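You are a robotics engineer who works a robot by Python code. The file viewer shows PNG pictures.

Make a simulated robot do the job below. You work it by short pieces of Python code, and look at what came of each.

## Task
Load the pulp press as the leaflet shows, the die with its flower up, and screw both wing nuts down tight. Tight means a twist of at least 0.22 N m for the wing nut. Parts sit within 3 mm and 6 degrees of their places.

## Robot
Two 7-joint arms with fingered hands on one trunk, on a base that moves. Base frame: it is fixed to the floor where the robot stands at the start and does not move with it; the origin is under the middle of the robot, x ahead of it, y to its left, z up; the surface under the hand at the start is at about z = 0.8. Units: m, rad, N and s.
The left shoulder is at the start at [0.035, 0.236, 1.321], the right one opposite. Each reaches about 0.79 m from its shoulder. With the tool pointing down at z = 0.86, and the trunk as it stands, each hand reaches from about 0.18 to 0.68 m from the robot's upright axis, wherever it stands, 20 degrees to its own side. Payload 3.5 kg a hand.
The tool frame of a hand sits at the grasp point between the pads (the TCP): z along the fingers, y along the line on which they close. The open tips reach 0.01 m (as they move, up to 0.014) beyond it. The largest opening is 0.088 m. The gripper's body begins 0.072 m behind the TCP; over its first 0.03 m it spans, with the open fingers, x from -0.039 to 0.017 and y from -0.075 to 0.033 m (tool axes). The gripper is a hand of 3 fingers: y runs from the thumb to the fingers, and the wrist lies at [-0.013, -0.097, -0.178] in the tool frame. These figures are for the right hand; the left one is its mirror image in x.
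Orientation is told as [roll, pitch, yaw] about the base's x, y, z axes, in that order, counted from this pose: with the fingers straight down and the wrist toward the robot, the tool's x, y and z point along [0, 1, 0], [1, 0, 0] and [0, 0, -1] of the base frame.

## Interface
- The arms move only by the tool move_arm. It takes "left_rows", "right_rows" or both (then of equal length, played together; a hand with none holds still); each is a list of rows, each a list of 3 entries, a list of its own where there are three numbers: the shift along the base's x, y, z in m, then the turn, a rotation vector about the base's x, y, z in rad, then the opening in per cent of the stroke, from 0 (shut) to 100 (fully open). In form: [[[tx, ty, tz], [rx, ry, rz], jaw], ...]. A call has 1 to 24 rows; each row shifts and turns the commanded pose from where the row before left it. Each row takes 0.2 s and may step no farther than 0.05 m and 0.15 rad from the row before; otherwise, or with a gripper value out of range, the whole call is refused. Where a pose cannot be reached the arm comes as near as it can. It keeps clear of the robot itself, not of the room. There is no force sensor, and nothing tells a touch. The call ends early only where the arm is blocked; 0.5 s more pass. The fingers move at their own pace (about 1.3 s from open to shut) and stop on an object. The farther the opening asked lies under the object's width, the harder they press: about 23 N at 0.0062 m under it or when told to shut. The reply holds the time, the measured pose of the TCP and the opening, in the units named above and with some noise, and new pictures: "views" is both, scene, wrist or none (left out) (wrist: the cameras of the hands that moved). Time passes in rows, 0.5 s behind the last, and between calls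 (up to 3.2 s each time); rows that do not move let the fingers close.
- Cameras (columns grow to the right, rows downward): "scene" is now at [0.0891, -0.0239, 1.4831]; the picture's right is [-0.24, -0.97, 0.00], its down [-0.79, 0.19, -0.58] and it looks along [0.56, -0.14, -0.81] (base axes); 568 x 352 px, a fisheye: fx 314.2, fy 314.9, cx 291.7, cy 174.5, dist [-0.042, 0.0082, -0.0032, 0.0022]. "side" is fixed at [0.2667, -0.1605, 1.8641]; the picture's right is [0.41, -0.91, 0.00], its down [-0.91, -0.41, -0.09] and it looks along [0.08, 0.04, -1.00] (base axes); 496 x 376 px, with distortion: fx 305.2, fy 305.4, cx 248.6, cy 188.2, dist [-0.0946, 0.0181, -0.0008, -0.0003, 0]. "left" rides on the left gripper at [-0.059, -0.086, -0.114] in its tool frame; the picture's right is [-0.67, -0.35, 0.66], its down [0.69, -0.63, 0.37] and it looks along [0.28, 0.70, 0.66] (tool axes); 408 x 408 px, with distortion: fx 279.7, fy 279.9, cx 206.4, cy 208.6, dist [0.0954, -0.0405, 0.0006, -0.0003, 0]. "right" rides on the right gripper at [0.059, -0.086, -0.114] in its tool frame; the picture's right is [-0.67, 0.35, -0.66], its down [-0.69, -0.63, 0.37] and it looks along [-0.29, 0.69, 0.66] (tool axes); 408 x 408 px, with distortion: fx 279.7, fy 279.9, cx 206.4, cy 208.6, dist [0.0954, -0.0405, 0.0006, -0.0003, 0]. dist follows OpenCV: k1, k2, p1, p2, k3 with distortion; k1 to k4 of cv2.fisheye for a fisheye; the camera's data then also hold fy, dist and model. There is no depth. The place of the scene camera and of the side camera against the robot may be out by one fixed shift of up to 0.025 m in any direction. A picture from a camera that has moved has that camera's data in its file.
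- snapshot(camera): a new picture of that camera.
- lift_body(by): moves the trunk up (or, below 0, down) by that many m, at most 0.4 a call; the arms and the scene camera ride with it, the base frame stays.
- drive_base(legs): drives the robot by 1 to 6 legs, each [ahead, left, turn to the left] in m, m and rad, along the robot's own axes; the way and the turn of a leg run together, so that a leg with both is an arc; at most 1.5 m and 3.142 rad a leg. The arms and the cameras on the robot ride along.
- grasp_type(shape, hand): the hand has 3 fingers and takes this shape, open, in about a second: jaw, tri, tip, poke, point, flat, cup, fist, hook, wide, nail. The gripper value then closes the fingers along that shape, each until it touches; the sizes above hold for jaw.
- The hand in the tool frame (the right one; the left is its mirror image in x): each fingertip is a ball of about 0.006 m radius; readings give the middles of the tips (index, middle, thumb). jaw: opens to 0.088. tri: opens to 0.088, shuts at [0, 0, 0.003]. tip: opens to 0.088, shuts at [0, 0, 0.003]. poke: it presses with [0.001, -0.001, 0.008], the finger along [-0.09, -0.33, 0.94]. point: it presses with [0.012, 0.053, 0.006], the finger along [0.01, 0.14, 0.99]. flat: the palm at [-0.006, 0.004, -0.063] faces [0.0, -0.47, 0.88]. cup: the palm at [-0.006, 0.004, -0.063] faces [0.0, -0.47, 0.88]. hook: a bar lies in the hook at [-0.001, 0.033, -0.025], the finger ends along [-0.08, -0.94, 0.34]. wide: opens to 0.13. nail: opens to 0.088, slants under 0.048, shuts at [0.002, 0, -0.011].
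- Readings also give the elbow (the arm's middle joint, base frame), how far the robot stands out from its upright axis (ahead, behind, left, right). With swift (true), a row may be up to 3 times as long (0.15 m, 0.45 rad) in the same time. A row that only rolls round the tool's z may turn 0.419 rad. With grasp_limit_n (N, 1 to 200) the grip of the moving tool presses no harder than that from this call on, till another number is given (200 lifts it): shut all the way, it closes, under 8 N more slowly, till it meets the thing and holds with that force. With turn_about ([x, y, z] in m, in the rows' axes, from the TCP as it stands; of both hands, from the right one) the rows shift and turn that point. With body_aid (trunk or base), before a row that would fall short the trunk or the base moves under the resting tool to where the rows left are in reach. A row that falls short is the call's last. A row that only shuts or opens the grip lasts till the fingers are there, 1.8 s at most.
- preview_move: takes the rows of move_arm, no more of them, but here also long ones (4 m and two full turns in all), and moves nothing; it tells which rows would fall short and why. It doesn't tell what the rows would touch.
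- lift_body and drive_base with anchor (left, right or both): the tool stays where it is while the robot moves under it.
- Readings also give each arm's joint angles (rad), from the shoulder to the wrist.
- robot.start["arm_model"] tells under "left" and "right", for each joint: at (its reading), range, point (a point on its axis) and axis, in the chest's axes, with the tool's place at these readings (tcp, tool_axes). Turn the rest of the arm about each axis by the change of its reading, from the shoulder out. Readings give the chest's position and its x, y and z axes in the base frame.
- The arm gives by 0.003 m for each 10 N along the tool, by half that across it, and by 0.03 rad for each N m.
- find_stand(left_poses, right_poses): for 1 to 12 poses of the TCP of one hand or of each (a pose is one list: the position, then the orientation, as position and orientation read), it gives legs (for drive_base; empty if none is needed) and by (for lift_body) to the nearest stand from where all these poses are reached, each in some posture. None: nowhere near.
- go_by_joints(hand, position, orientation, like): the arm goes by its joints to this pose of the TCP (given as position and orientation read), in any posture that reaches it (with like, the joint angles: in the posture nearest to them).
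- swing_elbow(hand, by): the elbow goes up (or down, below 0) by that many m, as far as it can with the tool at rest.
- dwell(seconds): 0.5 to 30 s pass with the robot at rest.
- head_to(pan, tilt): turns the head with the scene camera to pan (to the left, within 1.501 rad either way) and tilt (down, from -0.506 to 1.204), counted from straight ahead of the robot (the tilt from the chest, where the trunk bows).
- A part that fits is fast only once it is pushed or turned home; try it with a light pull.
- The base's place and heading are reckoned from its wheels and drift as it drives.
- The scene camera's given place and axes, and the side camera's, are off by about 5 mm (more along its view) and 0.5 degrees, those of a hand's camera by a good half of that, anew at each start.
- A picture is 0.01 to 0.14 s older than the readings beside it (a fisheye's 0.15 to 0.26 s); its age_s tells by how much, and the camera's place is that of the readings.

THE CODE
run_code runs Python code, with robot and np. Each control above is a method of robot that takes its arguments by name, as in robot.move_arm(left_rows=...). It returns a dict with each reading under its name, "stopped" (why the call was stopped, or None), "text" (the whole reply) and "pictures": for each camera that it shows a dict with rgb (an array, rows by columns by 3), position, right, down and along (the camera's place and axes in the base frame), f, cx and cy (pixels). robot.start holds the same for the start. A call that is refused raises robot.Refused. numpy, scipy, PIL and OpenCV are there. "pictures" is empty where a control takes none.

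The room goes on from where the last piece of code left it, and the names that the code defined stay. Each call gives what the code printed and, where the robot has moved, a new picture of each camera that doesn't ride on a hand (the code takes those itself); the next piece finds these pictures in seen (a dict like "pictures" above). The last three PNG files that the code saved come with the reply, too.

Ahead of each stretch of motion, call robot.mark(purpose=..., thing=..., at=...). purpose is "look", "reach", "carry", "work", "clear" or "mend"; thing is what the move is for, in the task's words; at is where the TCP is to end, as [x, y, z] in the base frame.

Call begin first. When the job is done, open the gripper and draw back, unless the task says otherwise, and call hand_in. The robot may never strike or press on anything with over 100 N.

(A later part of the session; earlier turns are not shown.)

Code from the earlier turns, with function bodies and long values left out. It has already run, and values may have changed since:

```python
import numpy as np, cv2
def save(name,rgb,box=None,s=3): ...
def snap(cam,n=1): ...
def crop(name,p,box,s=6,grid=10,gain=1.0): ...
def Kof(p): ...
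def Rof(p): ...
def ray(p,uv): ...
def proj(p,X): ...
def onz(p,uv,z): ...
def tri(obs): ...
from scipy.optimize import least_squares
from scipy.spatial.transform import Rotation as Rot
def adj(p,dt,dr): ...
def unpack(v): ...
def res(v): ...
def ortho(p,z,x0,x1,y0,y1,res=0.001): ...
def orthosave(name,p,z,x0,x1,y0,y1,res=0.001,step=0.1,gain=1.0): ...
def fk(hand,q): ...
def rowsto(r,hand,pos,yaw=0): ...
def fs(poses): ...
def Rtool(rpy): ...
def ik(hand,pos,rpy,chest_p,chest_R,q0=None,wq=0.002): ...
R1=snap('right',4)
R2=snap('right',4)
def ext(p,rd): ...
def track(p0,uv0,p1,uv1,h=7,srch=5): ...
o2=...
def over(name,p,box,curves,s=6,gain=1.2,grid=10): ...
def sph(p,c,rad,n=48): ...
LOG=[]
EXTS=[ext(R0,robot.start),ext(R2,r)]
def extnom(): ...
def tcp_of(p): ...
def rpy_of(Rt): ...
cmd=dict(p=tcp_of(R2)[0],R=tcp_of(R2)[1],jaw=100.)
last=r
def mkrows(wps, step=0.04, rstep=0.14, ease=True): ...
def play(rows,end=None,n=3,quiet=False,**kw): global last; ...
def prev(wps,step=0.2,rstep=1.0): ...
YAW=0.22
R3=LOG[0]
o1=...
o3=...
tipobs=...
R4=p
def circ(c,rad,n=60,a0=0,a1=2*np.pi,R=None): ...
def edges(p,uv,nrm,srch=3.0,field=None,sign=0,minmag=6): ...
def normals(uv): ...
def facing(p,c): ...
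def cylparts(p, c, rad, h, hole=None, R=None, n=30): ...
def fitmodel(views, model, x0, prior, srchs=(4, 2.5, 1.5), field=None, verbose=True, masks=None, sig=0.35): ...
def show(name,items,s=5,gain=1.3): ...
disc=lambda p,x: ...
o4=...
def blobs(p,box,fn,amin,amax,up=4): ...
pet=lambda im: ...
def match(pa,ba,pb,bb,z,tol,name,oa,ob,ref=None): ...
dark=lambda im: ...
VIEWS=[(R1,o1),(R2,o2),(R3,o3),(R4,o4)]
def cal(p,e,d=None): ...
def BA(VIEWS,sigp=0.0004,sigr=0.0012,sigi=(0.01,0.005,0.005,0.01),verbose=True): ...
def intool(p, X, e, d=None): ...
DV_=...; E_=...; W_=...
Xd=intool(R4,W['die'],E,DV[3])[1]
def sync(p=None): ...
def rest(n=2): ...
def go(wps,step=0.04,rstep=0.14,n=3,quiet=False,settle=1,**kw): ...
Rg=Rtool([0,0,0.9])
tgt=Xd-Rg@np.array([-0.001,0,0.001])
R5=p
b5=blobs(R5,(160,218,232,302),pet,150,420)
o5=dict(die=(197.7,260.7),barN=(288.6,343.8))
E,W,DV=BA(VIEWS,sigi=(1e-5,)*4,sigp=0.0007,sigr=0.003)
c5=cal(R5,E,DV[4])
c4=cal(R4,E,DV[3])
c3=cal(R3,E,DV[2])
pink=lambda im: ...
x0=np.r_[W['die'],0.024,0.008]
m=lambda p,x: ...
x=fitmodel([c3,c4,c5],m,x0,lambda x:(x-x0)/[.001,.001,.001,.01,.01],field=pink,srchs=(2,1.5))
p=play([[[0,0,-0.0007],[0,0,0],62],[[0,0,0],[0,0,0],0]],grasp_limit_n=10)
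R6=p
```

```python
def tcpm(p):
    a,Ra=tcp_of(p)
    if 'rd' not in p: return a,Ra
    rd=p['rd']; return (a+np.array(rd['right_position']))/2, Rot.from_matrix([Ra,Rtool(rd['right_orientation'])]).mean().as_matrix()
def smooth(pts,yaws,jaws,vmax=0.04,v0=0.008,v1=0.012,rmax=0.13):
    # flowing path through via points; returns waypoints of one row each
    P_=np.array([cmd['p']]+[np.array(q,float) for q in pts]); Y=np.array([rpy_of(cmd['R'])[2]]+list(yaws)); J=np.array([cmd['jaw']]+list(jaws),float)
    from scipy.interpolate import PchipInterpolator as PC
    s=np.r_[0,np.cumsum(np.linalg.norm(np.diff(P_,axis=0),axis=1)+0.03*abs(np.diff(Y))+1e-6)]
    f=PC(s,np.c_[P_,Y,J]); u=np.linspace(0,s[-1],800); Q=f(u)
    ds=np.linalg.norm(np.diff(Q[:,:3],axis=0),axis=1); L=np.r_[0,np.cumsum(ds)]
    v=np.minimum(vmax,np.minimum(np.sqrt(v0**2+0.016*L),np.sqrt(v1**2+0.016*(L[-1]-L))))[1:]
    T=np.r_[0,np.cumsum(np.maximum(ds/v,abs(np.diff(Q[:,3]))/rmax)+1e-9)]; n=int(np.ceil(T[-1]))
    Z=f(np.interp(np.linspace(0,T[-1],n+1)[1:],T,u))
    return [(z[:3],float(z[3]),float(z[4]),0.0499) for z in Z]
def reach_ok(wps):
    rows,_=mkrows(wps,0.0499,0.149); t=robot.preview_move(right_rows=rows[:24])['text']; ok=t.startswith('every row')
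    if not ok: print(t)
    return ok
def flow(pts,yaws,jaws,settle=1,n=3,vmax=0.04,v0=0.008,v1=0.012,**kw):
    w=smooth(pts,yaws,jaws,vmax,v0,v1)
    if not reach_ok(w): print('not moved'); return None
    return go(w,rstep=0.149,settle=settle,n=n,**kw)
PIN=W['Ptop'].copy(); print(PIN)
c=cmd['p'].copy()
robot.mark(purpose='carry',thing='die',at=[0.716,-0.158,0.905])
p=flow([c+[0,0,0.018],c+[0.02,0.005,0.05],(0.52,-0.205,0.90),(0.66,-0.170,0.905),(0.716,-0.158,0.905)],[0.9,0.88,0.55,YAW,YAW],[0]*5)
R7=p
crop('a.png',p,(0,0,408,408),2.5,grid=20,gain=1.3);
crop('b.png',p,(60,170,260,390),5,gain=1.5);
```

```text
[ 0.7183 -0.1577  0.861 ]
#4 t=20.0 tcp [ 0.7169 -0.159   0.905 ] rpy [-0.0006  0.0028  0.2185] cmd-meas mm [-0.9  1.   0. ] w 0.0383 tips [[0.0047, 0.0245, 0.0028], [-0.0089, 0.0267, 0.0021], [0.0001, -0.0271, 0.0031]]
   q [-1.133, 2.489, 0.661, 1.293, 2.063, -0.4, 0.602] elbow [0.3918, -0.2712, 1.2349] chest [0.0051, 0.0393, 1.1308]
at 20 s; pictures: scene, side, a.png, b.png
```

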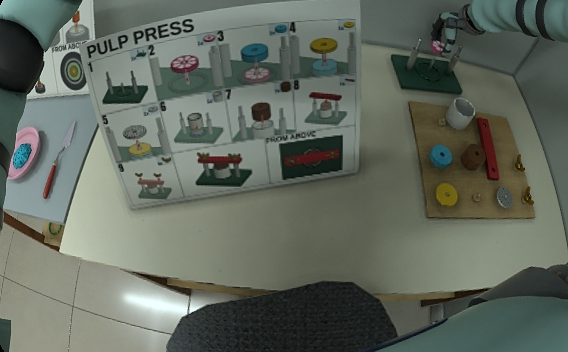

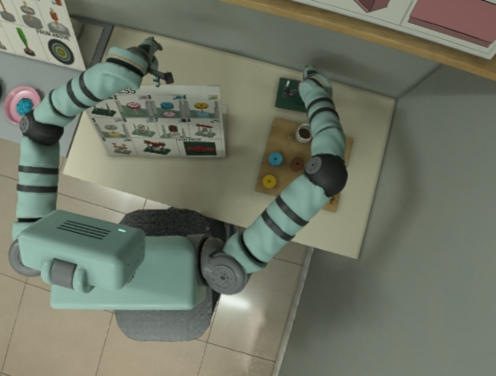

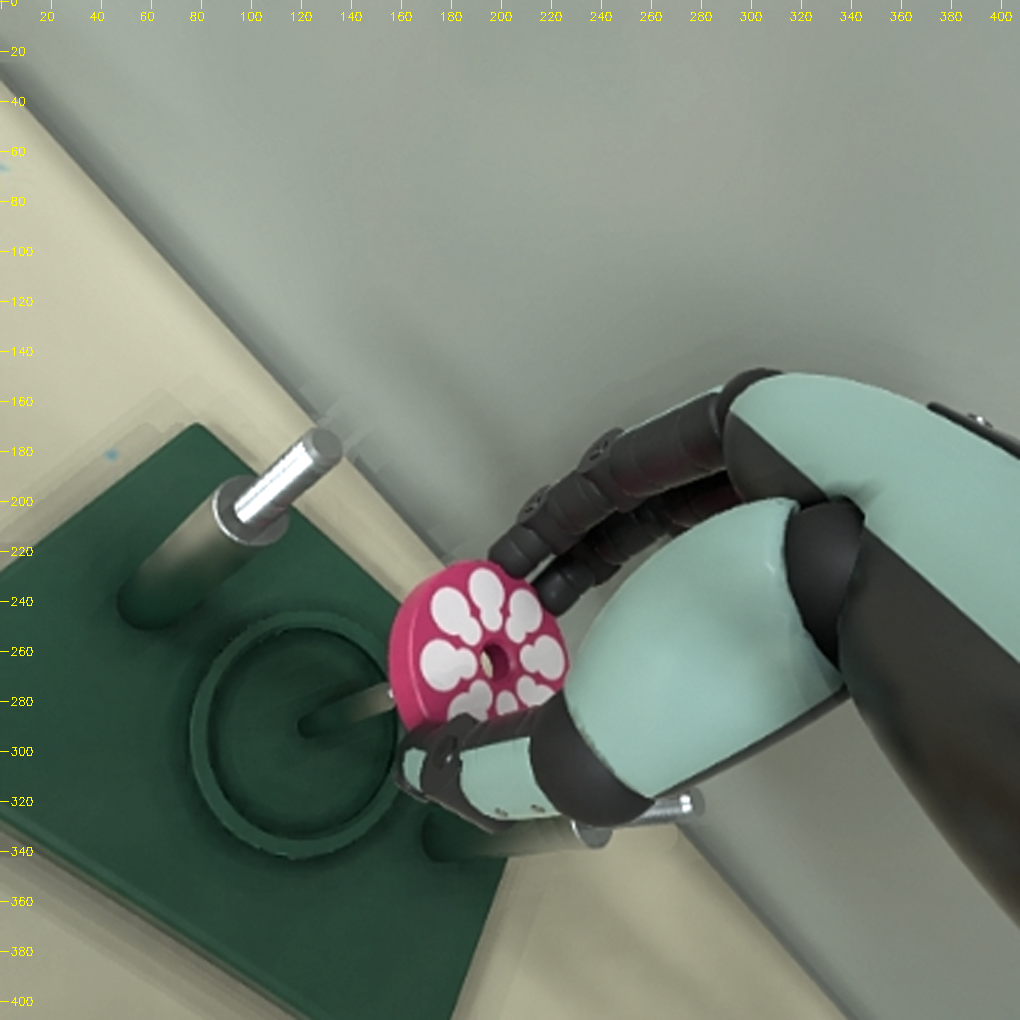

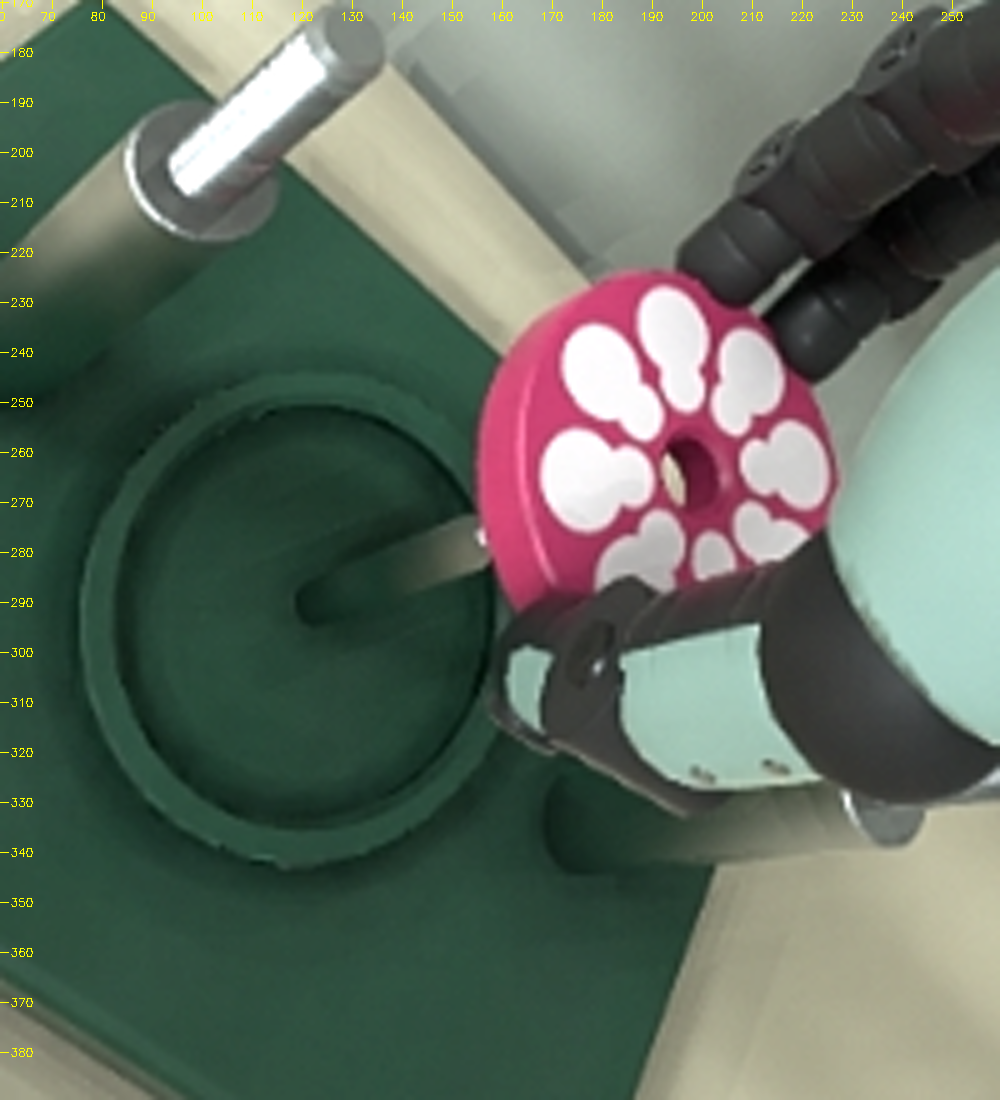

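```python
def toolcam(p,e=None):
    # the camera's model in the tool frame
    t,Re=extnom(); q=dict(p); q['position']=t; q['right'],q['down'],q['along']=Re[:,0],Re[:,1],Re[:,2]
    return cal(q,E if e is None else e)
def tiltR(a,b): return Rot.from_rotvec([a,b,0]).as_matrix()@np.diag([1,-1,-1.])   # part's z is up = tool -z
def heldmodel(rad,h,hole=None):
    return lambda p,x: cylparts(p,x[:3],rad,h,hole,tiltR(x[3],x[4]),n=36)
PETS={k:W[k]-W['die'] for k in W if k.startswith('pet')}
def diepose(p,x0):
    tc=toolcam(p); b=blobs(p,(160,218,232,302),lambda im:(im[...,1]>105)&(abs(im[...,2]-im[...,1])<30)&(im[...,0]>im[...,1]-5),150,420)
    b=b[b[:,1]<272]; ks=['pet0','pet1','pet2','pet4','pet3']
    Rw=Rtool([0,0,0.9]).T
    def f(x):
        X=x[:3]+np.array([PETS[k]*[1,1,0] for k in PETS])@Rw.T@Rot.from_rotvec(x[3:6]).as_matrix().T
        u=proj(tc,X); d=b[:,None,:2]-u[None]; j=np.linalg.norm(d,axis=2).argmin(1); return d[np.arange(len(b)),j].ravel()
    o=least_squares(f,np.r_[x0,0,0,0],x_scale=[.001]*3+[.01]*3); print('petals',o.x,np.abs(o.fun).max()); return o.x
for p in (R5,R6,R7):
    x=diepose(p,[-0.001,0,0.0005]); tc=toolcam(p); x0=x[:5]
    xx=fitmodel([tc],heldmodel(0.0228,0.0066),x0,lambda x:(x-x0)/[.002,.002,.002,.1,.1],field=pink,srchs=(2,1.5))
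show('a.png',[(tc,heldmodel(0.0228,0.0066,0.004)(tc,xx))],7)
prev([((0.716,-0.158,0.83),YAW,0)],step=0.01)
```

```text
petals [-0.0016  0.0002  0.0003  0.0153  0.0229 -0.    ] 0.05741276573291998
fit [-0.0021 -0.0005  0.0001  0.0004  0.0003] n 53 med px 0.09
petals [-0.0011 -0.0009 -0.0004  0.0227  0.0483  0.0275] 0.24454323480745188
fit [-0.0014 -0.0018 -0.0009  0.0051  0.0297] n 51 med px 0.09
petals [-0.0018 -0.0014 -0.0007  0.0228  0.0355  0.0641] 0.1172158081522241
fit [-0.0023 -0.0021 -0.0007  0.0064  0.0239] n 48 med px 0.11
right hand would fall short: row 3, 4, 5, 6, 7, 8 (row 3: joint 1, 2 at its end (1 is at the shoulder); short by 0.008 m and 0.0 rad; another posture of the arm reaches the last pose; with body_aid the robot looks for a place from which the rows are in reach)
right fingertips at the last pose, as now bent (base frame): [[0.741, -0.148, 0.826], [0.745, -0.161, 0.826], [0.691, -0.164, 0.826]]
at 20 s; pictures: scene, side, a.png
```

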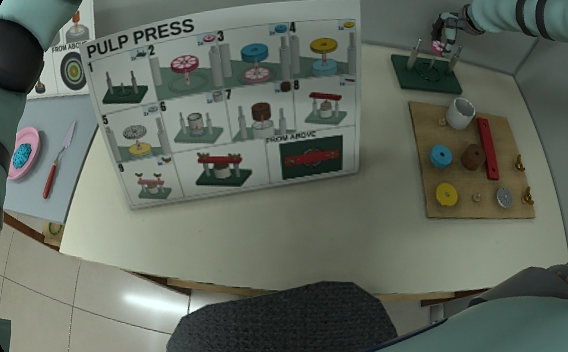

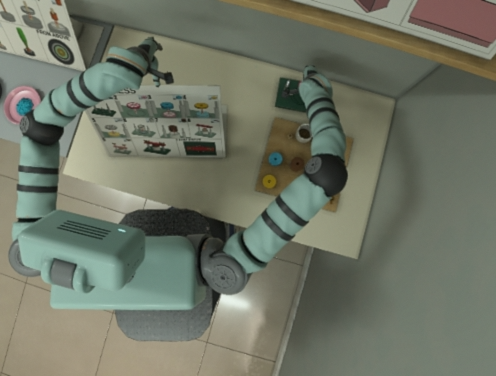

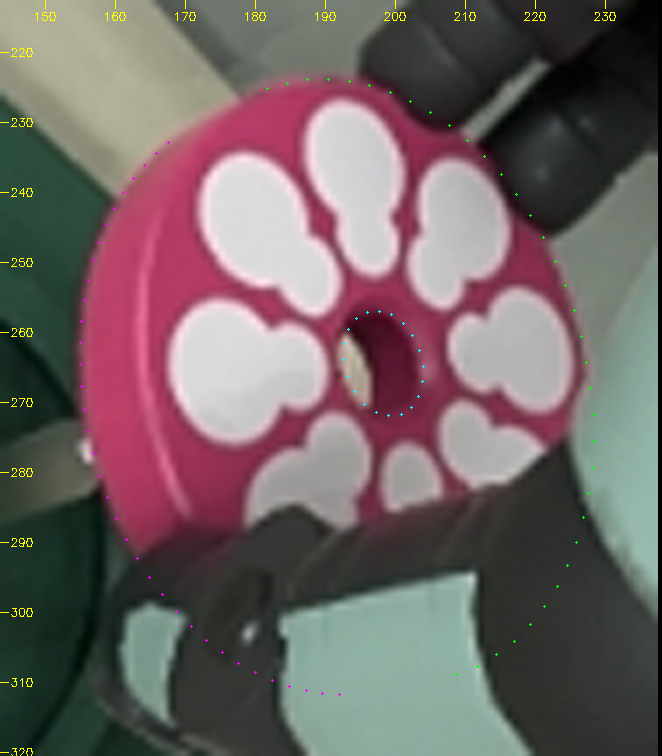

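```python
def after(rd,n=3):
    global last
    last=rd; pic=snap('right',n); pic['rd']=rd; LOG.append(pic); EXTS.append(ext(pic,rd)); p,Rt=tcpm(pic)
    print(f"#{len(LOG)-1} t={rd['clock']} tcp",p,'rpy',rpy_of(Rt),'w',rd['right_grip_width'],'stopped',rd['stopped']); print('   q',rd['right_joint angles'],'elbow',rd['right_elbow'],'chest',rd['chest position'])
    return pic
robot.mark(purpose='carry',thing='die',at=[0.716,-0.158,0.905])
p=after(robot.swing_elbow(hand='right',by=-0.23)); print(last['text'][-600:])
R8=p
prev([((0.716,-0.158,0.83),YAW,0)],step=0.01)
crop('b.png',p,(30,160,290,400),4,gain=1.5);
```

```text
#5 t=20.5 tcp [ 0.7164 -0.1592  0.9048] rpy [-0.0029  0.0018  0.2189] w 0.0383 stopped None
   q [-1.133, 2.489, 0.66, 1.293, 2.061, -0.398, 0.604] elbow [0.3918, -0.2712, 1.2349] chest [0.0053, 0.0394, 1.1308]
ip_width: 0.0383
right_shape: jaw
right_fingertips: [[0.0047, 0.0245, 0.0028], [-0.0089, 0.0267, 0.0021], [0.0001, -0.0271, 0.0031]]
right_joint angles: [-1.133, 2.489, 0.66, 1.293, 2.061, -0.398, 0.604]
right_elbow: [0.3918, -0.2712, 1.2349]
right hand out of reach, approached as far as the arm can: row 1
trunk travel left (down, up): [-0.208, 0.246]
robot x, y, heading: [-0.015, 0.0316, 0.431]
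stands out: [0.64, 0.263, 0.298, 0.53]
chest position: [0.0053, 0.0394, 1.1308]
chest axes: [[0.897, 0.4105, -0.1642], [-0.4159, 0.9094, 0.0017], [0.15, 0.0668, 0.9864]]
head pan, tilt: [-0.239, 0.934]
right hand would fall short: row 3, 4, 5, 6, 7, 8 (row 3: joint 1, 2 at its end (1 is at the shoulder); short by 0.008 m and 0.0 rad; another posture of the arm reaches the last pose; with body_aid the robot looks for a place from which the rows are in reach)
right fingertips at the last pose, as now bent (base frame): [[0.741, -0.148, 0.826], [0.745, -0.161, 0.826], [0.691, -0.164, 0.826]]
at 21 s; pictures: scene, side, b.png
```

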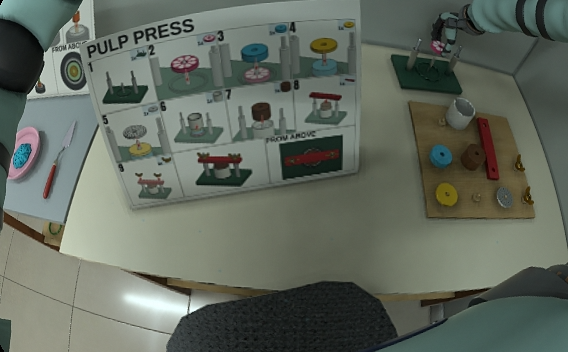

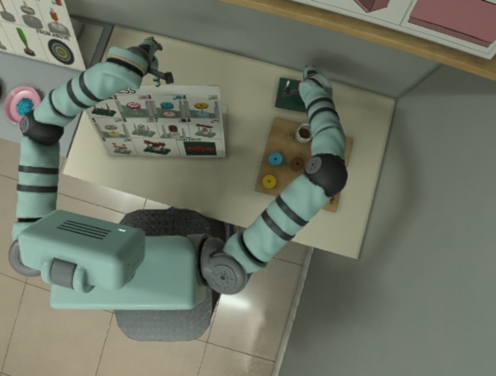

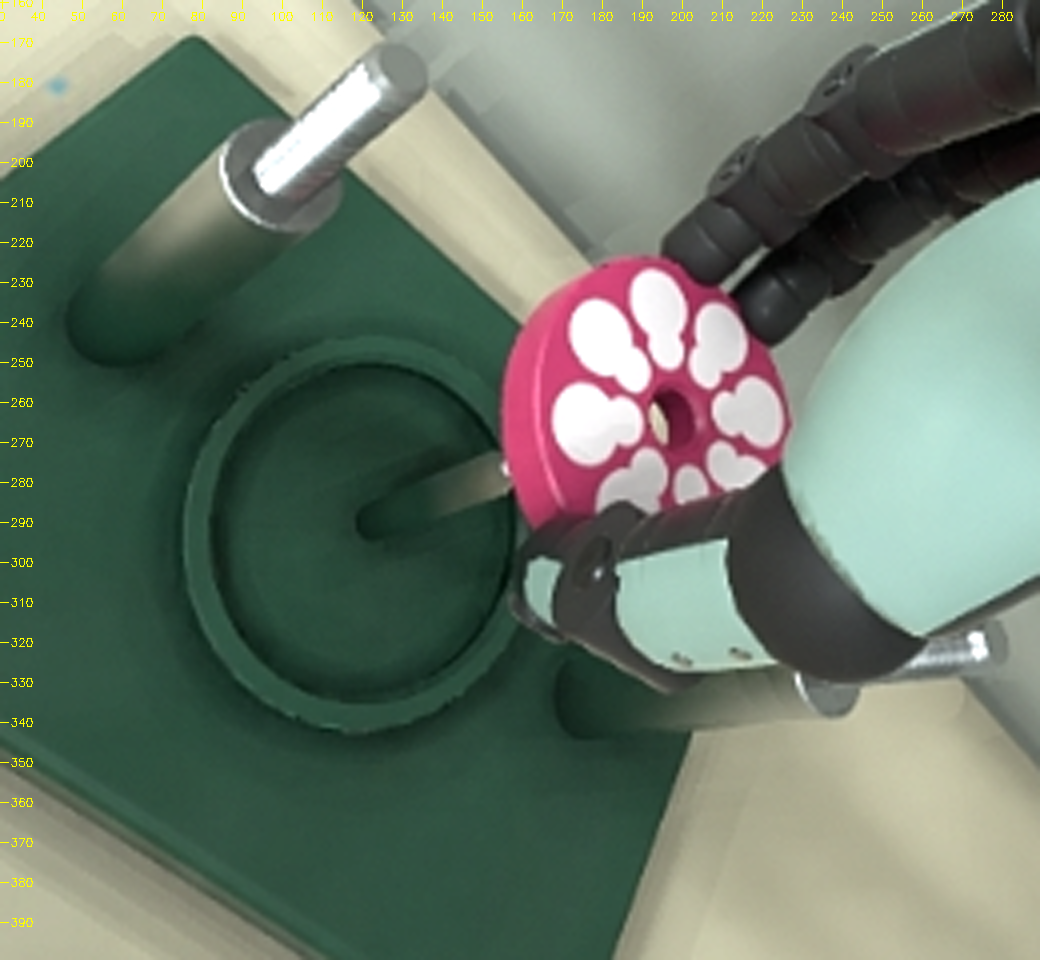

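```python
sync()
for y in [-0.2,0.0,0.4,0.55,0.7,0.85]:
    print('yaw',y); rows,_=mkrows([((0.717,-0.158,0.90),y,0),((0.717,-0.158,0.828),y,0,0.01)]); print(robot.preview_move(right_rows=rows)['text'].split('\n')[0][:170])
cR=np.array(last['chest axes']).T; cp=np.array(last['chest position']); qn=np.array(last['right_joint angles'])
for y in [0.22,0.55,0.7]:
    print(y,ik('right',np.array([0.717,-0.158,0.828]),[0,0,y],cp,cR,q0=qn,wq=0.0005))
for pos in [(0.717,-0.158,0.95),(0.62,-0.18,0.96),(0.55,-0.2,0.95)]:
    qa=ik('right',np.array(pos),[0,0,YAW],cp,cR,q0=qn)[0]; qb=ik('right',np.array(pos),[0,0,YAW],cp,cR,q0=[0.5,0.95,-0.1,1.4,1.2,-1.4,0.6])[0]
    print(pos,np.round(qa,2),np.round(qb,2))
    for t in np.linspace(0,1,5):
        pp,RR,_=fk('right',qa+(qb-qa)*t); print('    ',cp+cR@pp,rpy_of(cR@RR))
```

```text
yaw -0.2
right hand would fall short: row 4, 5, 6, 7, 8, 9, 10, 11 (row 4: joint 1, 2 at its end (1 is at the shoulder); short by 0.008 m and 0.0 rad; another posture of the arm r
yaw 0.0
right hand would fall short: row 4, 5, 6, 7, 8, 9, 10 (row 4: joint 1, 2 at its end (1 is at the shoulder); short by 0.006 m and 0.0 rad; another posture of the arm reach
yaw 0.4
right hand would fall short: row 4, 5, 6, 7, 8, 9, 10 (row 4: joint 1, 2, 5 at its end (1 is at the shoulder); short by 0.008 m and 0.0 rad; another posture of the arm re
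yaw 0.55
right hand would fall short: row 3, 4, 5, 6, 7, 8, 9, 10, 11 (row 3: joint 1, 2, 5 at its end (1 is at the shoulder); short by 0.002 m and 0.087 rad; another posture of t
yaw 0.7
right hand would fall short: row 3, 4, 5, 6, 7, 8, 9, 10, 11, 12 (row 3: joint 1, 2, 5 at its end (1 is at the shoulder); short by 0.002 m and 0.105 rad; another posture 
yaw 0.85
right hand would fall short: row 3, 4, 5, 6, 7, 8, 9, 10, 11, 12, 13 (row 3: joint 1, 2, 5 at its end (1 is at the shoulder); short by 0.002 m and 0.122 rad; another post
0.22 (array([-1.1519,  2.5656,  0.4581,  1.401 ,  1.1873, -0.1129,  1.4522]), np.float64(0.03670643134360792), array([ 0.3967, -0.255 ,  1.2287]))
0.55 (array([-1.1519,  2.5656,  0.406 ,  1.3511,  0.6678,  0.1608,  1.5827]), np.float64(0.04199150181575644), array([ 0.3965, -0.2564,  1.2281]))
0.7 (array([-1.1519,  2.5656,  0.3886,  1.3276,  0.6494,  0.2741,  1.4281]), np.float64(0.04664529899432774), array([ 0.3964, -0.2568,  1.2279]))
(0.717, -0.158, 0.95) [-1.05  2.44  0.69  1.29  2.12 -0.53  0.57] [ 0.71  1.08 -0.06  1.45  1.36 -1.63  0.82]
     [ 0.717 -0.158  0.95 ] [-0.   -0.    0.22]
     [ 0.711  -0.3078  1.0472] [-0.0924 -0.1037  0.0453]
     [ 0.6823 -0.3802  1.0253] [-0.0483 -0.0806 -0.0707]
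     [ 0.6894 -0.3246  0.9581] [ 0.0156 -0.0025 -0.0102]
     [ 0.717 -0.158  0.95 ] [ 0.     -0.0001  0.22  ]
(0.62, -0.18, 0.96) [-0.88  2.04  0.78  1.82  1.57 -0.79  1.06] [ 0.31  1.28  0.14  1.9   1.51 -1.64  1.06]
     [ 0.62 -0.18  0.96] [0.0001 0.0002 0.2202]
     [ 0.6226 -0.2392  0.9881] [-0.0477 -0.045   0.1174]
     [ 0.6175 -0.2627  0.9857] [-0.0396 -0.0433  0.0671]
     [ 0.6163 -0.2421  0.969 ] [-0.0122 -0.0165  0.0988]
     [ 0.62 -0.18  0.96] [ 0.     -0.      0.2201]
(0.55, -0.2, 0.95) [-1.02  1.78  0.96  2.1   1.42 -0.94  1.19] [-0.    1.18  0.42  2.16  1.53 -1.73  1.12]
     [ 0.55 -0.2   0.95] [0.0002 0.0002 0.2202]
     [ 0.5525 -0.2369  0.9662] [-0.042  -0.0303  0.1426]
     [ 0.5497 -0.251   0.966 ] [-0.0418 -0.0306  0.1061]
     [ 0.5481 -0.2384  0.957 ] [-0.0206 -0.0135  0.1291]
     [ 0.55 -0.2   0.95] [ 0.     -0.      0.2201]
at 21 s; pictures: scene, side
```

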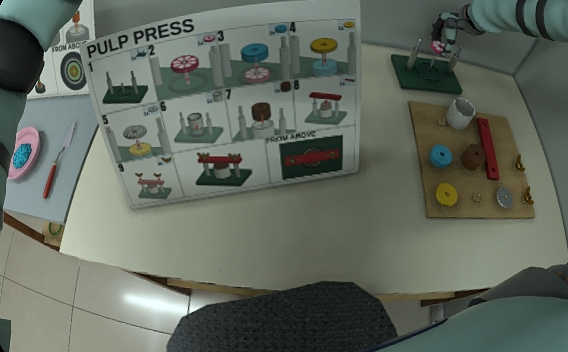

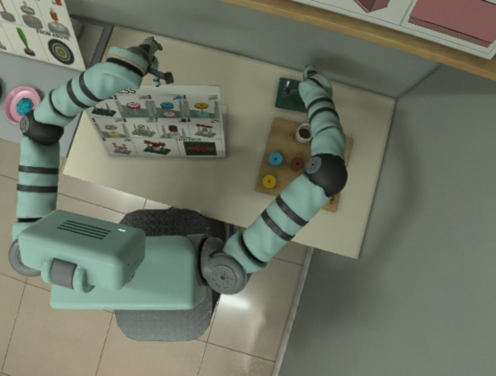

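```python
robot.mark(purpose='mend',thing='die',at=[0.615,-0.18,0.94])
p=flow([(0.68,-0.167,0.915),(0.615,-0.18,0.94)],[YAW,YAW],[0,0],settle=0,v0=0.015,v1=0.02)
qa=np.array(last['right_joint angles'])
tg=np.array([0.635,-0.176,0.935])
qb,er,el=ik('right',tg,[0,0,YAW],cp,cR,q0=[0.4,0.9,-0.1,1.8,1.2,-1.6,0.9]); print(qb,el)
tr=[cp+cR@fk('right',qa+(qb-qa)*t)[0] for t in np.linspace(0,1,7)]; print(np.array(tr))
if min(t[2] for t in tr)>0.915 and max(t[0] for t in tr)<0.66:
    p=after(robot.go_by_joints(hand='right',position=list(map(float,tg)),orientation=[0,0,YAW],like=list(map(float,qb))))
    sync()
    prev([((0.716,-0.158,0.905),YAW,0),((0.716,-0.158,0.83),YAW,0)],step=0.02)
R9=p
crop('a.png',p,(0,0,408,408),2.5,grid=20,gain=1.3);
```

```text
#6 t=22.5 tcp [ 0.6138 -0.1784  0.9381] rpy [-0.0029  0.0011  0.2189] cmd-meas mm [ 1.2 -1.6  1.9] w 0.0398 tips [[0.0047, 0.0245, 0.0028], [-0.0089, 0.0267, 0.0021], [0.0003, -0.0271, 0.002]]
   q [-0.513, 2.199, 0.232, 1.878, 1.461, -0.545, 1.196] elbow [0.3217, -0.3476, 1.2737] chest [0.005, 0.0397, 1.1325]
[ 0.3636  1.1168  0.1426  1.837   1.4122 -1.7027  0.9871] [ 0.3279 -0.3664  1.0053]
[[ 0.6112 -0.1777  0.9375]
 [ 0.6231 -0.2104  0.9581]
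 [ 0.6285 -0.2331  0.9657]
 [ 0.6307 -0.2423  0.9627]
 [ 0.6322 -0.2358  0.9533]
 [ 0.6337 -0.2133  0.9424]
 [ 0.635  -0.176   0.935 ]]
#7 t=25.3 tcp [ 0.634  -0.1753  0.9347] rpy [0.0031 0.0037 0.2148] w 0.0392 stopped None
   q [0.353, 1.171, 0.115, 1.852, 1.433, -1.667, 1.019] elbow [0.3272, -0.3756, 1.0146] chest [0.0055, 0.0394, 1.1303]
every row is in reach
right fingertips at the last pose, as now bent (base frame): [[0.739, -0.149, 0.828], [0.744, -0.162, 0.828], [0.691, -0.165, 0.829]]
at 25 s; pictures: scene, side, a.png
```

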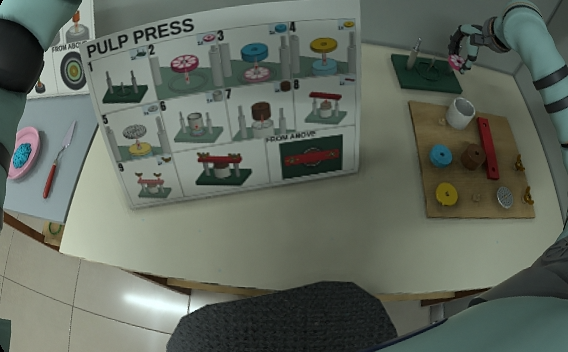

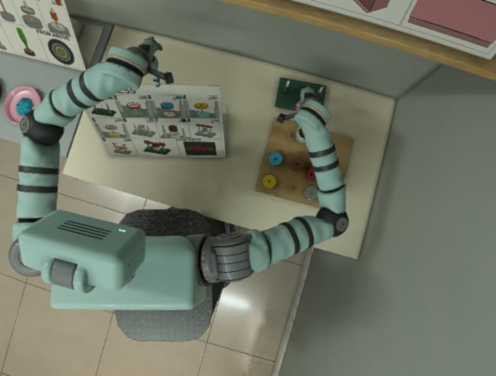

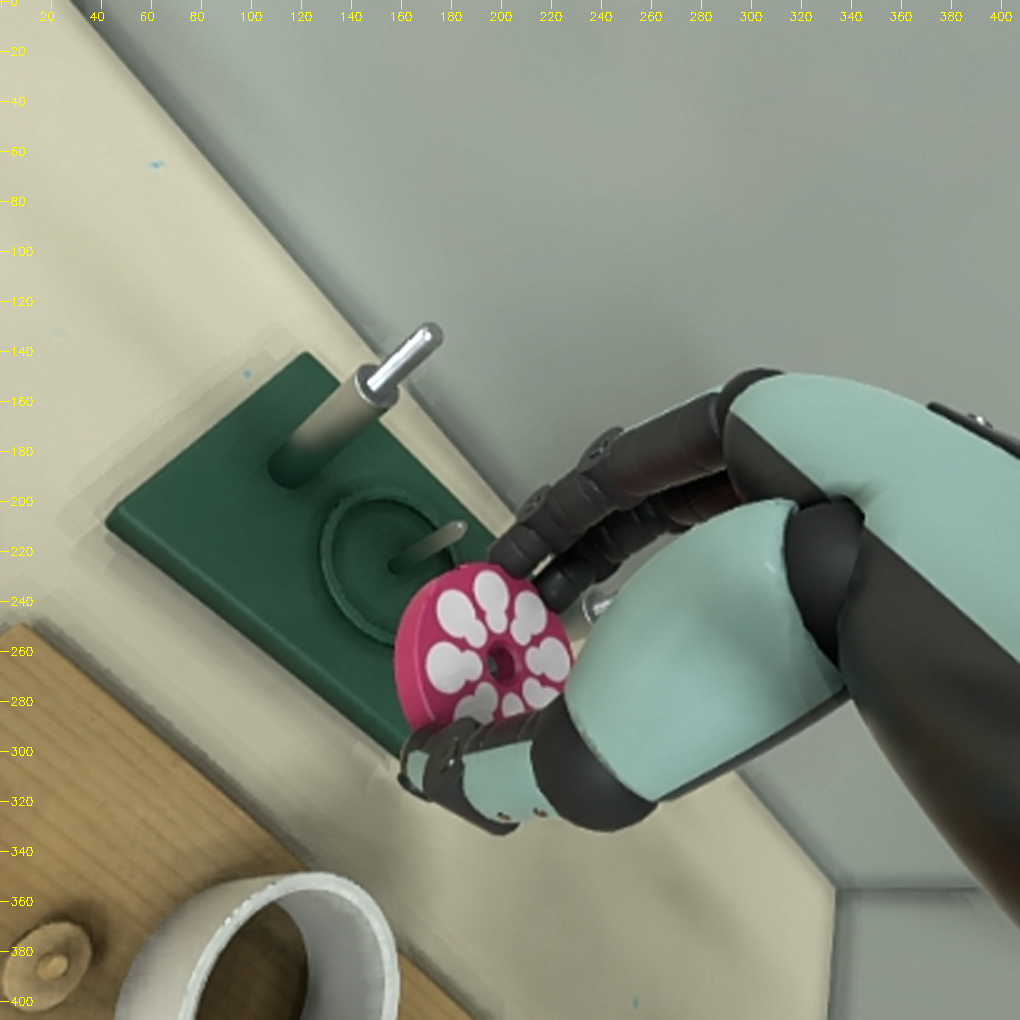

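```python
def handmask(p,held=True):
    m=np.zeros((408,408),np.uint8); tc=toolcam(p); tips=p['rd']['right_fingertips'] if 'rd' in p else robot.start['right_fingertips']
    u=proj(tc,np.array(tips))
    cv2.fillPoly(m,[np.int32([(290,143),(330,146),(408,176),(408,378),(340,288),(262,328),(240,338),(210,325),(208,295),(222,272),(240,232),(275,203)])],1)
    for a,b,w in [(u[0],(290,170),34),(u[1],(290,195),30),(u[2],(235,300),42)]: cv2.line(m,tuple(np.int32(a)),b,1,w)
    cv2.circle(m,tuple(np.int32(u[2]+[25,5])),32,1,-1); cv2.circle(m,(245,182),22,1,-1)
    if held: cv2.ellipse(m,(193,267),(43,50),0,0,360,1,-1)
    return m.astype(bool)
PD=dict(L=0.084,Wd=0.054,T=0.018,s=0.0562,rp=0.008,hs=0.064,rs=0.004,ht=0.095,ro=0.033,ri=0.029,hr=0.003,rn=0.003,hp=0.045,du=0,dv=0)
PK=list(PD)
def seg(a,b,n,m=0.08): return np.array(a)+np.outer(np.linspace(m,1-m,n),np.array(b)-np.array(a))
def cylsil(p,c,ax,rad,z0,z1,n):
    d=p['position']-c; d=d-ax*(d@ax); L=np.linalg.norm(d); d=d/L; s=np.cross(ax,d); k=min(rad/L,0.99)
    return [seg(c+ax*z0+rad*(k*d+sg*np.sqrt(1-k*k)*s),c+ax*z1+rad*(k*d+sg*np.sqrt(1-k*k)*s),n) for sg in(1,-1)]
def presscurves(p,o,R,D,parts='bpsrn'):
    # R columns: v (away), u (left), up
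    v,u,w=R.T; out=[]
    P_=lambda a,b,c:o+u*a+v*b+w*c
    if 'b' in parts:
        L,Wd,T,du,dv=D['L'],D['Wd'],D['T'],D['du'],D['dv']; cl=R.T@(p['position']-o)
        out.append(seg(P_(du+L,dv+Wd,0),P_(du-L,dv+Wd,0),30,0.03))
        zl=-T if cl[1]>du+L else 0; zr=-T if cl[1]<du-L else 0
        out.append(seg(P_(du+L,dv-Wd,zl),P_(du+L,dv+Wd,zl),20,0.05))
        out.append(seg(P_(du-L,dv-Wd,zr),P_(du-L,dv+Wd,zr),20,0.05))
        out.append(seg(P_(du+L,dv-Wd,-T),P_(du-L,dv-Wd,-T),30,0.03))
    for sg in (1,-1):
        c=P_(sg*D['s'],0,0)
        if 'p' in parts:
            out+=cylsil(p,c,w,D['rp'],0.035,D['hs'],8); out+=cylparts(p,c+w*D['hs'],D['rp'],0,None,R,n=14)
        if 's' in parts:
            out+=cylsil(p,c,w,D['rs'],D['hs']+0.002,D['ht']-0.002,10); out+=cylparts(p,c+w*D['ht'],D['rs']*0.85,0,None,R,n=8)
    if 'r' in parts:
        d=R.T@(p['position']-o); a=np.arctan2(d[1],d[0])
        out.append(circ(o+w*D['hr'],D['ri'],50,0,2*np.pi,R))
    if 'n' in parts: out+=cylsil(p,o,w,D['rn'],0.015,D['hp']-0.004,10)
    return out
Rz=lambda a:Rot.from_euler('z',a).as_matrix()
PO=np.array([0.7175,-0.1585,0.817]); PA=0.22
for nm,p in [('a',R8),('b',R9)]:
    c=cal(p,E); im=over(nm+'.png',c,(0,110,300,408),presscurves(c,PO,Rz(PA),PD),3.5,1.5)
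m=handmask(R9); im=R9['rgb'].copy(); im[m]=im[m]//2+[100,0,0]; save('c.png',im,None,2)
```

```text
at 25 s; pictures: a.png, b.png, c.png
```

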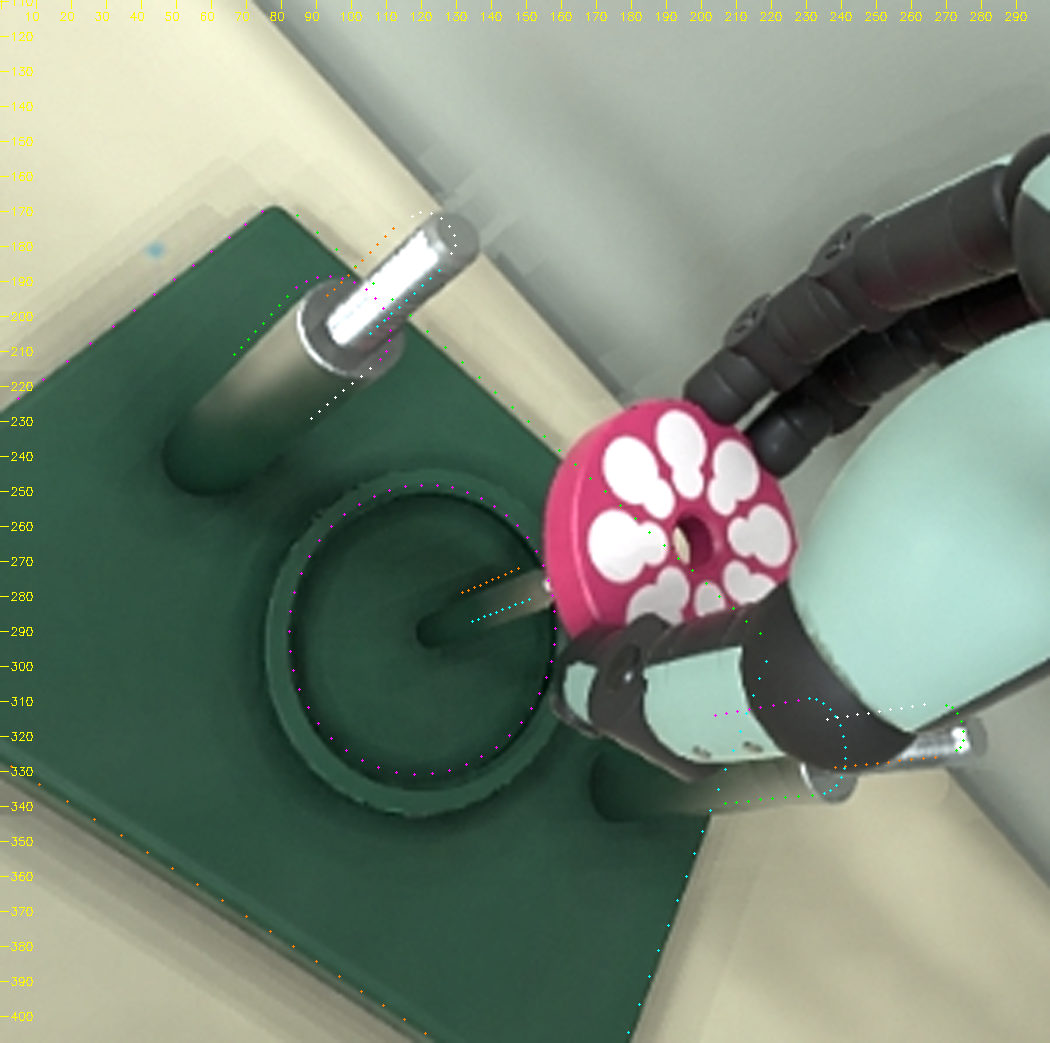

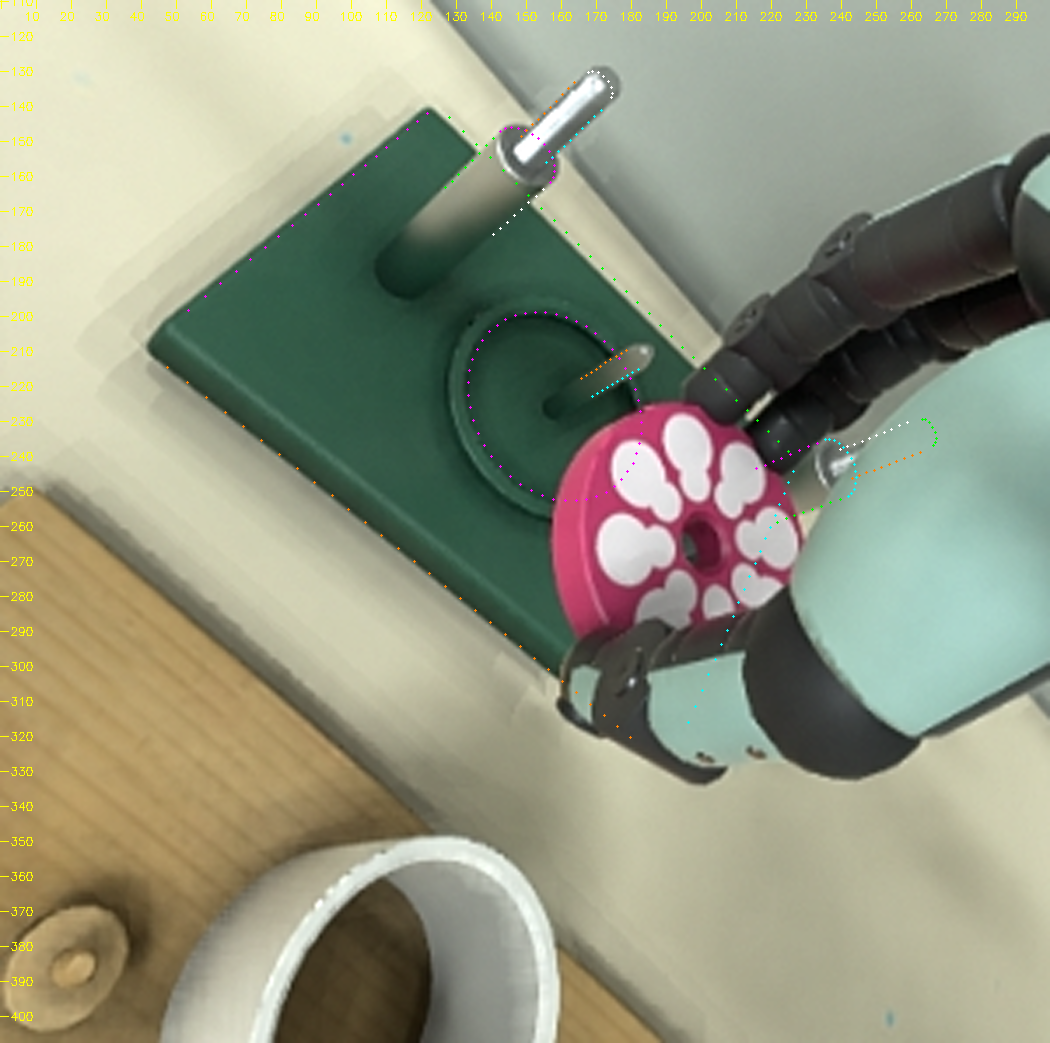

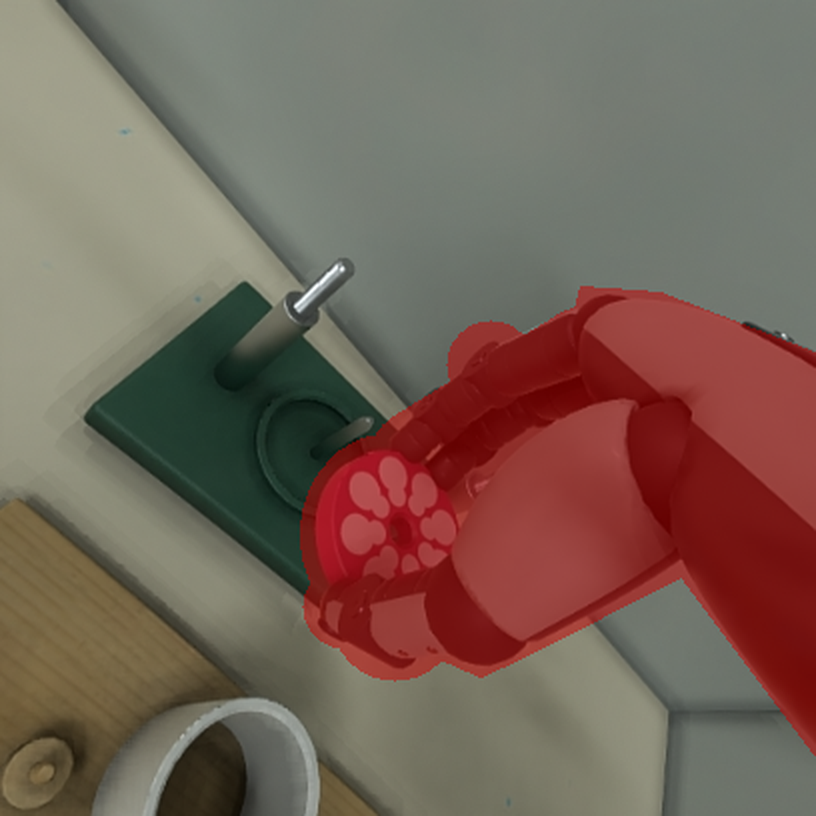

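```python
def clipd(p,lim=150):
    q=dict(p); q['rgb']=np.minimum(p['rgb'],lim); return q
def edgeobs(c,curves,mask,s,minmag=5):
    uv=[proj(c,k) for k in curves]; nr=np.concatenate([normals(u) for u in uv]); uv=np.concatenate(uv)
    ii=np.clip(np.round(uv).astype(int),0,407); vis=(uv.min(1)>2)&(uv.max(1)<405)
    if mask is not None: vis&=~mask[ii[:,1],ii[:,0]]
    e=np.full(uv.shape,np.nan)
    if vis.any(): e[vis]=edges(c,uv[vis],nr[vis],s,minmag=minmag)
    return e,nr,~np.isnan(e[:,0])
o8=dict(Atop=(129,178),Ash=(100.5,203.5),Btop=(278,321),Pbase=(123,290),cFL=(78,168),speck2=(44,181))
o9=dict(Atop=(172.2,133.5),Ash=(150.3,154.3),Pbase=(158,225.8),Ptop=(184,210.5),cFL=(122,140),speck2=(98.5,149),speck=(254,400.5),bFL=(9.5,248.5),peg=(21.5,385.5))
o3['bFL']=(154.8,60); o5['yel']=(168.5,144.3); o5['blue']=(253.6,157.4); o5['bNL']=(85.5,86.5); o4['bNL']=(69.2,118.3)
VIEWS=[(R1,o1),(R2,o2),(R3,o3),(R4,o4),(R5,o5),(R8,o8),(R9,o9)]
E,W,DV=BA(VIEWS,sigi=(1e-5,)*4,sigp=0.0007,sigr=0.003)
for k in ['Atop','Btop','Ash','Bsh','Ptop','Pbase','Abase','Bbase','cFL','die','yel','blue','speck','speck2']: print(k,W[k])
```

```text
cost 102.51276772332196 n 302 e [ 0.5939  1.2212  1.1228  1.8058 -6.6259  3.5799  0.     -0.     -0.      0.    ] 
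 sd [0.6814 0.6701 1.1766 2.2188 2.0003 2.2561 0.01   0.01   0.01   0.01  ]
[[ 0.2684  0.0947 -0.0143 -2.1032  2.5528  3.0974]
 [-0.5893  0.3539 -0.5007 -2.4679 -0.0647  0.0723]
 [ 0.4573  0.4777 -0.7121 -0.9087 -1.5426 -1.9254]
 [ 1.4541 -0.1042  0.5569  4.0248 -2.2579  2.4991]
 [-0.287  -0.2678 -0.0529  0.2312  0.2145  0.4686]
 [-1.3344 -0.1743  0.4284  0.528   0.1333 -1.9223]
 [ 0.6032  0.4133  0.414  -0.5206 -1.039  -0.0789]]
Atop [ 0.7042 -0.1053  0.9147]
Btop [ 0.7284 -0.2144  0.9149]
Ash [ 0.7044 -0.1051  0.8833]
Bsh [ 0.7285 -0.2145  0.883 ]
Ptop [ 0.7157 -0.1595  0.8637]
Pbase [ 0.7161 -0.1595  0.8186]
Abase [ 0.7042 -0.1051  0.8194]
Bbase [ 0.7285 -0.2146  0.82  ]
cFL [ 0.749  -0.0658  0.8177]
die [ 0.3942 -0.2497  0.8297]
yel [ 0.3848 -0.1769  0.828 ]
blue [ 0.4638 -0.1655  0.8338]
speck [ 0.6944 -0.371   0.7985]
speck2 [ 0.7299 -0.0602  0.8013]
at 25 s; pictures: none, as the robot has not moved
```

```python
PV=[0,1,2,5,6]
masks={i:handmask(VIEWS[i][0],held=i>=5) for i in PV}
for i in (1,2):   # the sleeve hides part of the press there
    m=masks[i].astype(np.uint8); c=cal(VIEWS[i][0],E,DV[i]); hull=cv2.convexHull(np.int32(proj(c,np.r_[circ(W['sleeve'],0.031),circ(W['sleeve']-[0,0,0.05],0.031)]))); cv2.fillPoly(m,[hull],1); masks[i]=m.astype(bool)
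names=[k for k in W if k not in('Atop','Btop','Ash','Bsh','Ptop','Pbase','Abase','Bbase','cFL','cFR','cNR','sleeve')]
nv=len(VIEWS); X0=np.array([W[k] for k in names]); d0=np.array([PD[k] for k in PK])
v=np.r_[E[:6],DV.ravel(),W['Pbase'],PA,d0,X0.ravel()]*1e3
def un(v):
    v=v*1e-3; i=6+6*nv
    return v[:6],v[6:i].reshape(nv,6),v[i:i+3],v[i+3],dict(zip(PK,v[i+4:i+4+len(PK)])),dict(zip(names,v[i+4+len(PK):].reshape(-1,3)))
for s in (3,2,1.3):
    e,d,o_,a_,D_,X=un(v); ob={}
    for i in PV:
        c=cal(clipd(VIEWS[i][0]),e,d[i]); ob[i]=edgeobs(c,presscurves(c,o_,Rz(a_),D_),masks[i],s)
    def res(v):
        e,d,o_,a_,D_,X=un(v); r=[]
        for i,(p,o) in enumerate(VIEWS):
            c=cal(p,e,d[i]); ks=[k for k in o if k in X]; sg=np.array([0.15 if k[:3]=='pet' else 0.4 for k in ks])[:,None]
            r.append(((proj(c,np.array([X[k] for k in ks]))-np.array([o[k] for k in ks]))/sg).ravel())
            r.append(d[i,:3]/0.0007); r.append(d[i,3:]/0.003)
            if i in ob:
                ee,nr,ok=ob[i]; z=(((proj(c,np.concatenate(presscurves(c,o_,Rz(a_),D_)))-ee)*nr).sum(1))[ok]/0.4
                r.append(np.sign(z)*np.sqrt(np.log1p(z*z))*0.7)
        r.append(e[:3]/0.002); r.append(e[3:]/0.005); r.append((np.array([D_[k] for k in PK])-d0)/0.002)
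        for x,u in tipobs: r.append((proj(cal(R2,e),x)-u)/1.5)
        r.append(np.array([(X[a]-X[b])[2]/0.0007 for a,b in [('barF','barN'),('barFL','barN'),('barFR','barN'),('barNL','barN'),('barNR','barN'),('bFR','bNR'),('bFL','bNR'),('bNL','bNR'),('nut1','nut2'),('speck','speck2')]]))
        return np.concatenate(r)
    o=least_squares(res,v,method='lm',max_nfev=1500,xtol=1e-6,ftol=1e-5); v=o.x; print(s,o.cost,len(o.fun))
e,d,PO,PA,PD,X=un(v); E=e; DV=d; W.update(X)
print('E',E*1e3); print(d*1e3); print(PO,PA); print({k:round(x*1e3,2) for k,x in PD.items()})
for k in ['die','yel','blue','plun','barN','barF','nut1','nut2','speck','bNR']: print(k,X[k])
for nm,i in [('a',5),('b',6)]:
    c=cal(VIEWS[i][0],E,d[i]); im=over(nm+'.png',c,(0,110,300,408),presscurves(c,PO,Rz(PA),PD),3.5,1.5)
c=cal(R3,E,d[2]); over('c.png',c,(150,0,320,150),presscurves(c,PO,Rz(PA),PD),6,1.3);
```

```text
3 237.31056662567087 1153
2 199.43101593659532 1154
1.3 167.32059254295524 1136
E [ 0.0648  1.3552  0.1468  0.6222 -3.4866 -1.1381]
[[-0.0378 -0.3256 -0.3864 -0.67    3.6052  2.0967]
 [-0.1771  0.386  -0.8955 -1.3475  1.6614  1.3455]
 [ 0.9229  0.5135 -0.6372 -1.4751 -1.6808 -2.0182]
 [ 1.6647 -0.1901  0.7008  1.7213 -4.9831  1.7213]
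 [-0.3566  0.001   0.0819 -1.1452 -0.6802 -0.751 ]
 [-1.3741 -0.1553  0.6718 -0.0581  1.7557 -1.7904]
 [-0.0354  0.8531  0.4613  0.0031  1.1405 -0.7562]]
[ 0.7159 -0.1603  0.8164] 0.22212707653158578
{'L': np.float64(84.71), 'Wd': np.float64(54.63), 'T': np.float64(12.82), 's': np.float64(55.95), 'rp': np.float64(7.89), 'hs': np.float64(67.2), 'rs': np.float64(3.67), 'ht': np.float64(95.88), 'ro': np.float64(33.0), 'ri': np.float64(29.46), 'hr': np.float64(3.48), 'rn': np.float64(3.48), 'hp': np.float64(45.0), 'du': np.float64(0.17), 'dv': np.float64(-0.51)}
die [ 0.3939 -0.2507  0.8297]
yel [ 0.3845 -0.1776  0.8273]
blue [ 0.4635 -0.1662  0.8335]
plun [ 0.4722 -0.2405  0.8536]
barN [ 0.4627 -0.3002  0.8271]
barF [ 0.578  -0.2906  0.8283]
nut1 [ 0.4918 -0.3818  0.8326]
nut2 [ 0.4145 -0.3941  0.8327]
speck [ 0.6938 -0.3719  0.8003]
bNR [ 0.3803 -0.4289  0.8082]
at 25 s; pictures: a.png, b.png, c.png
```

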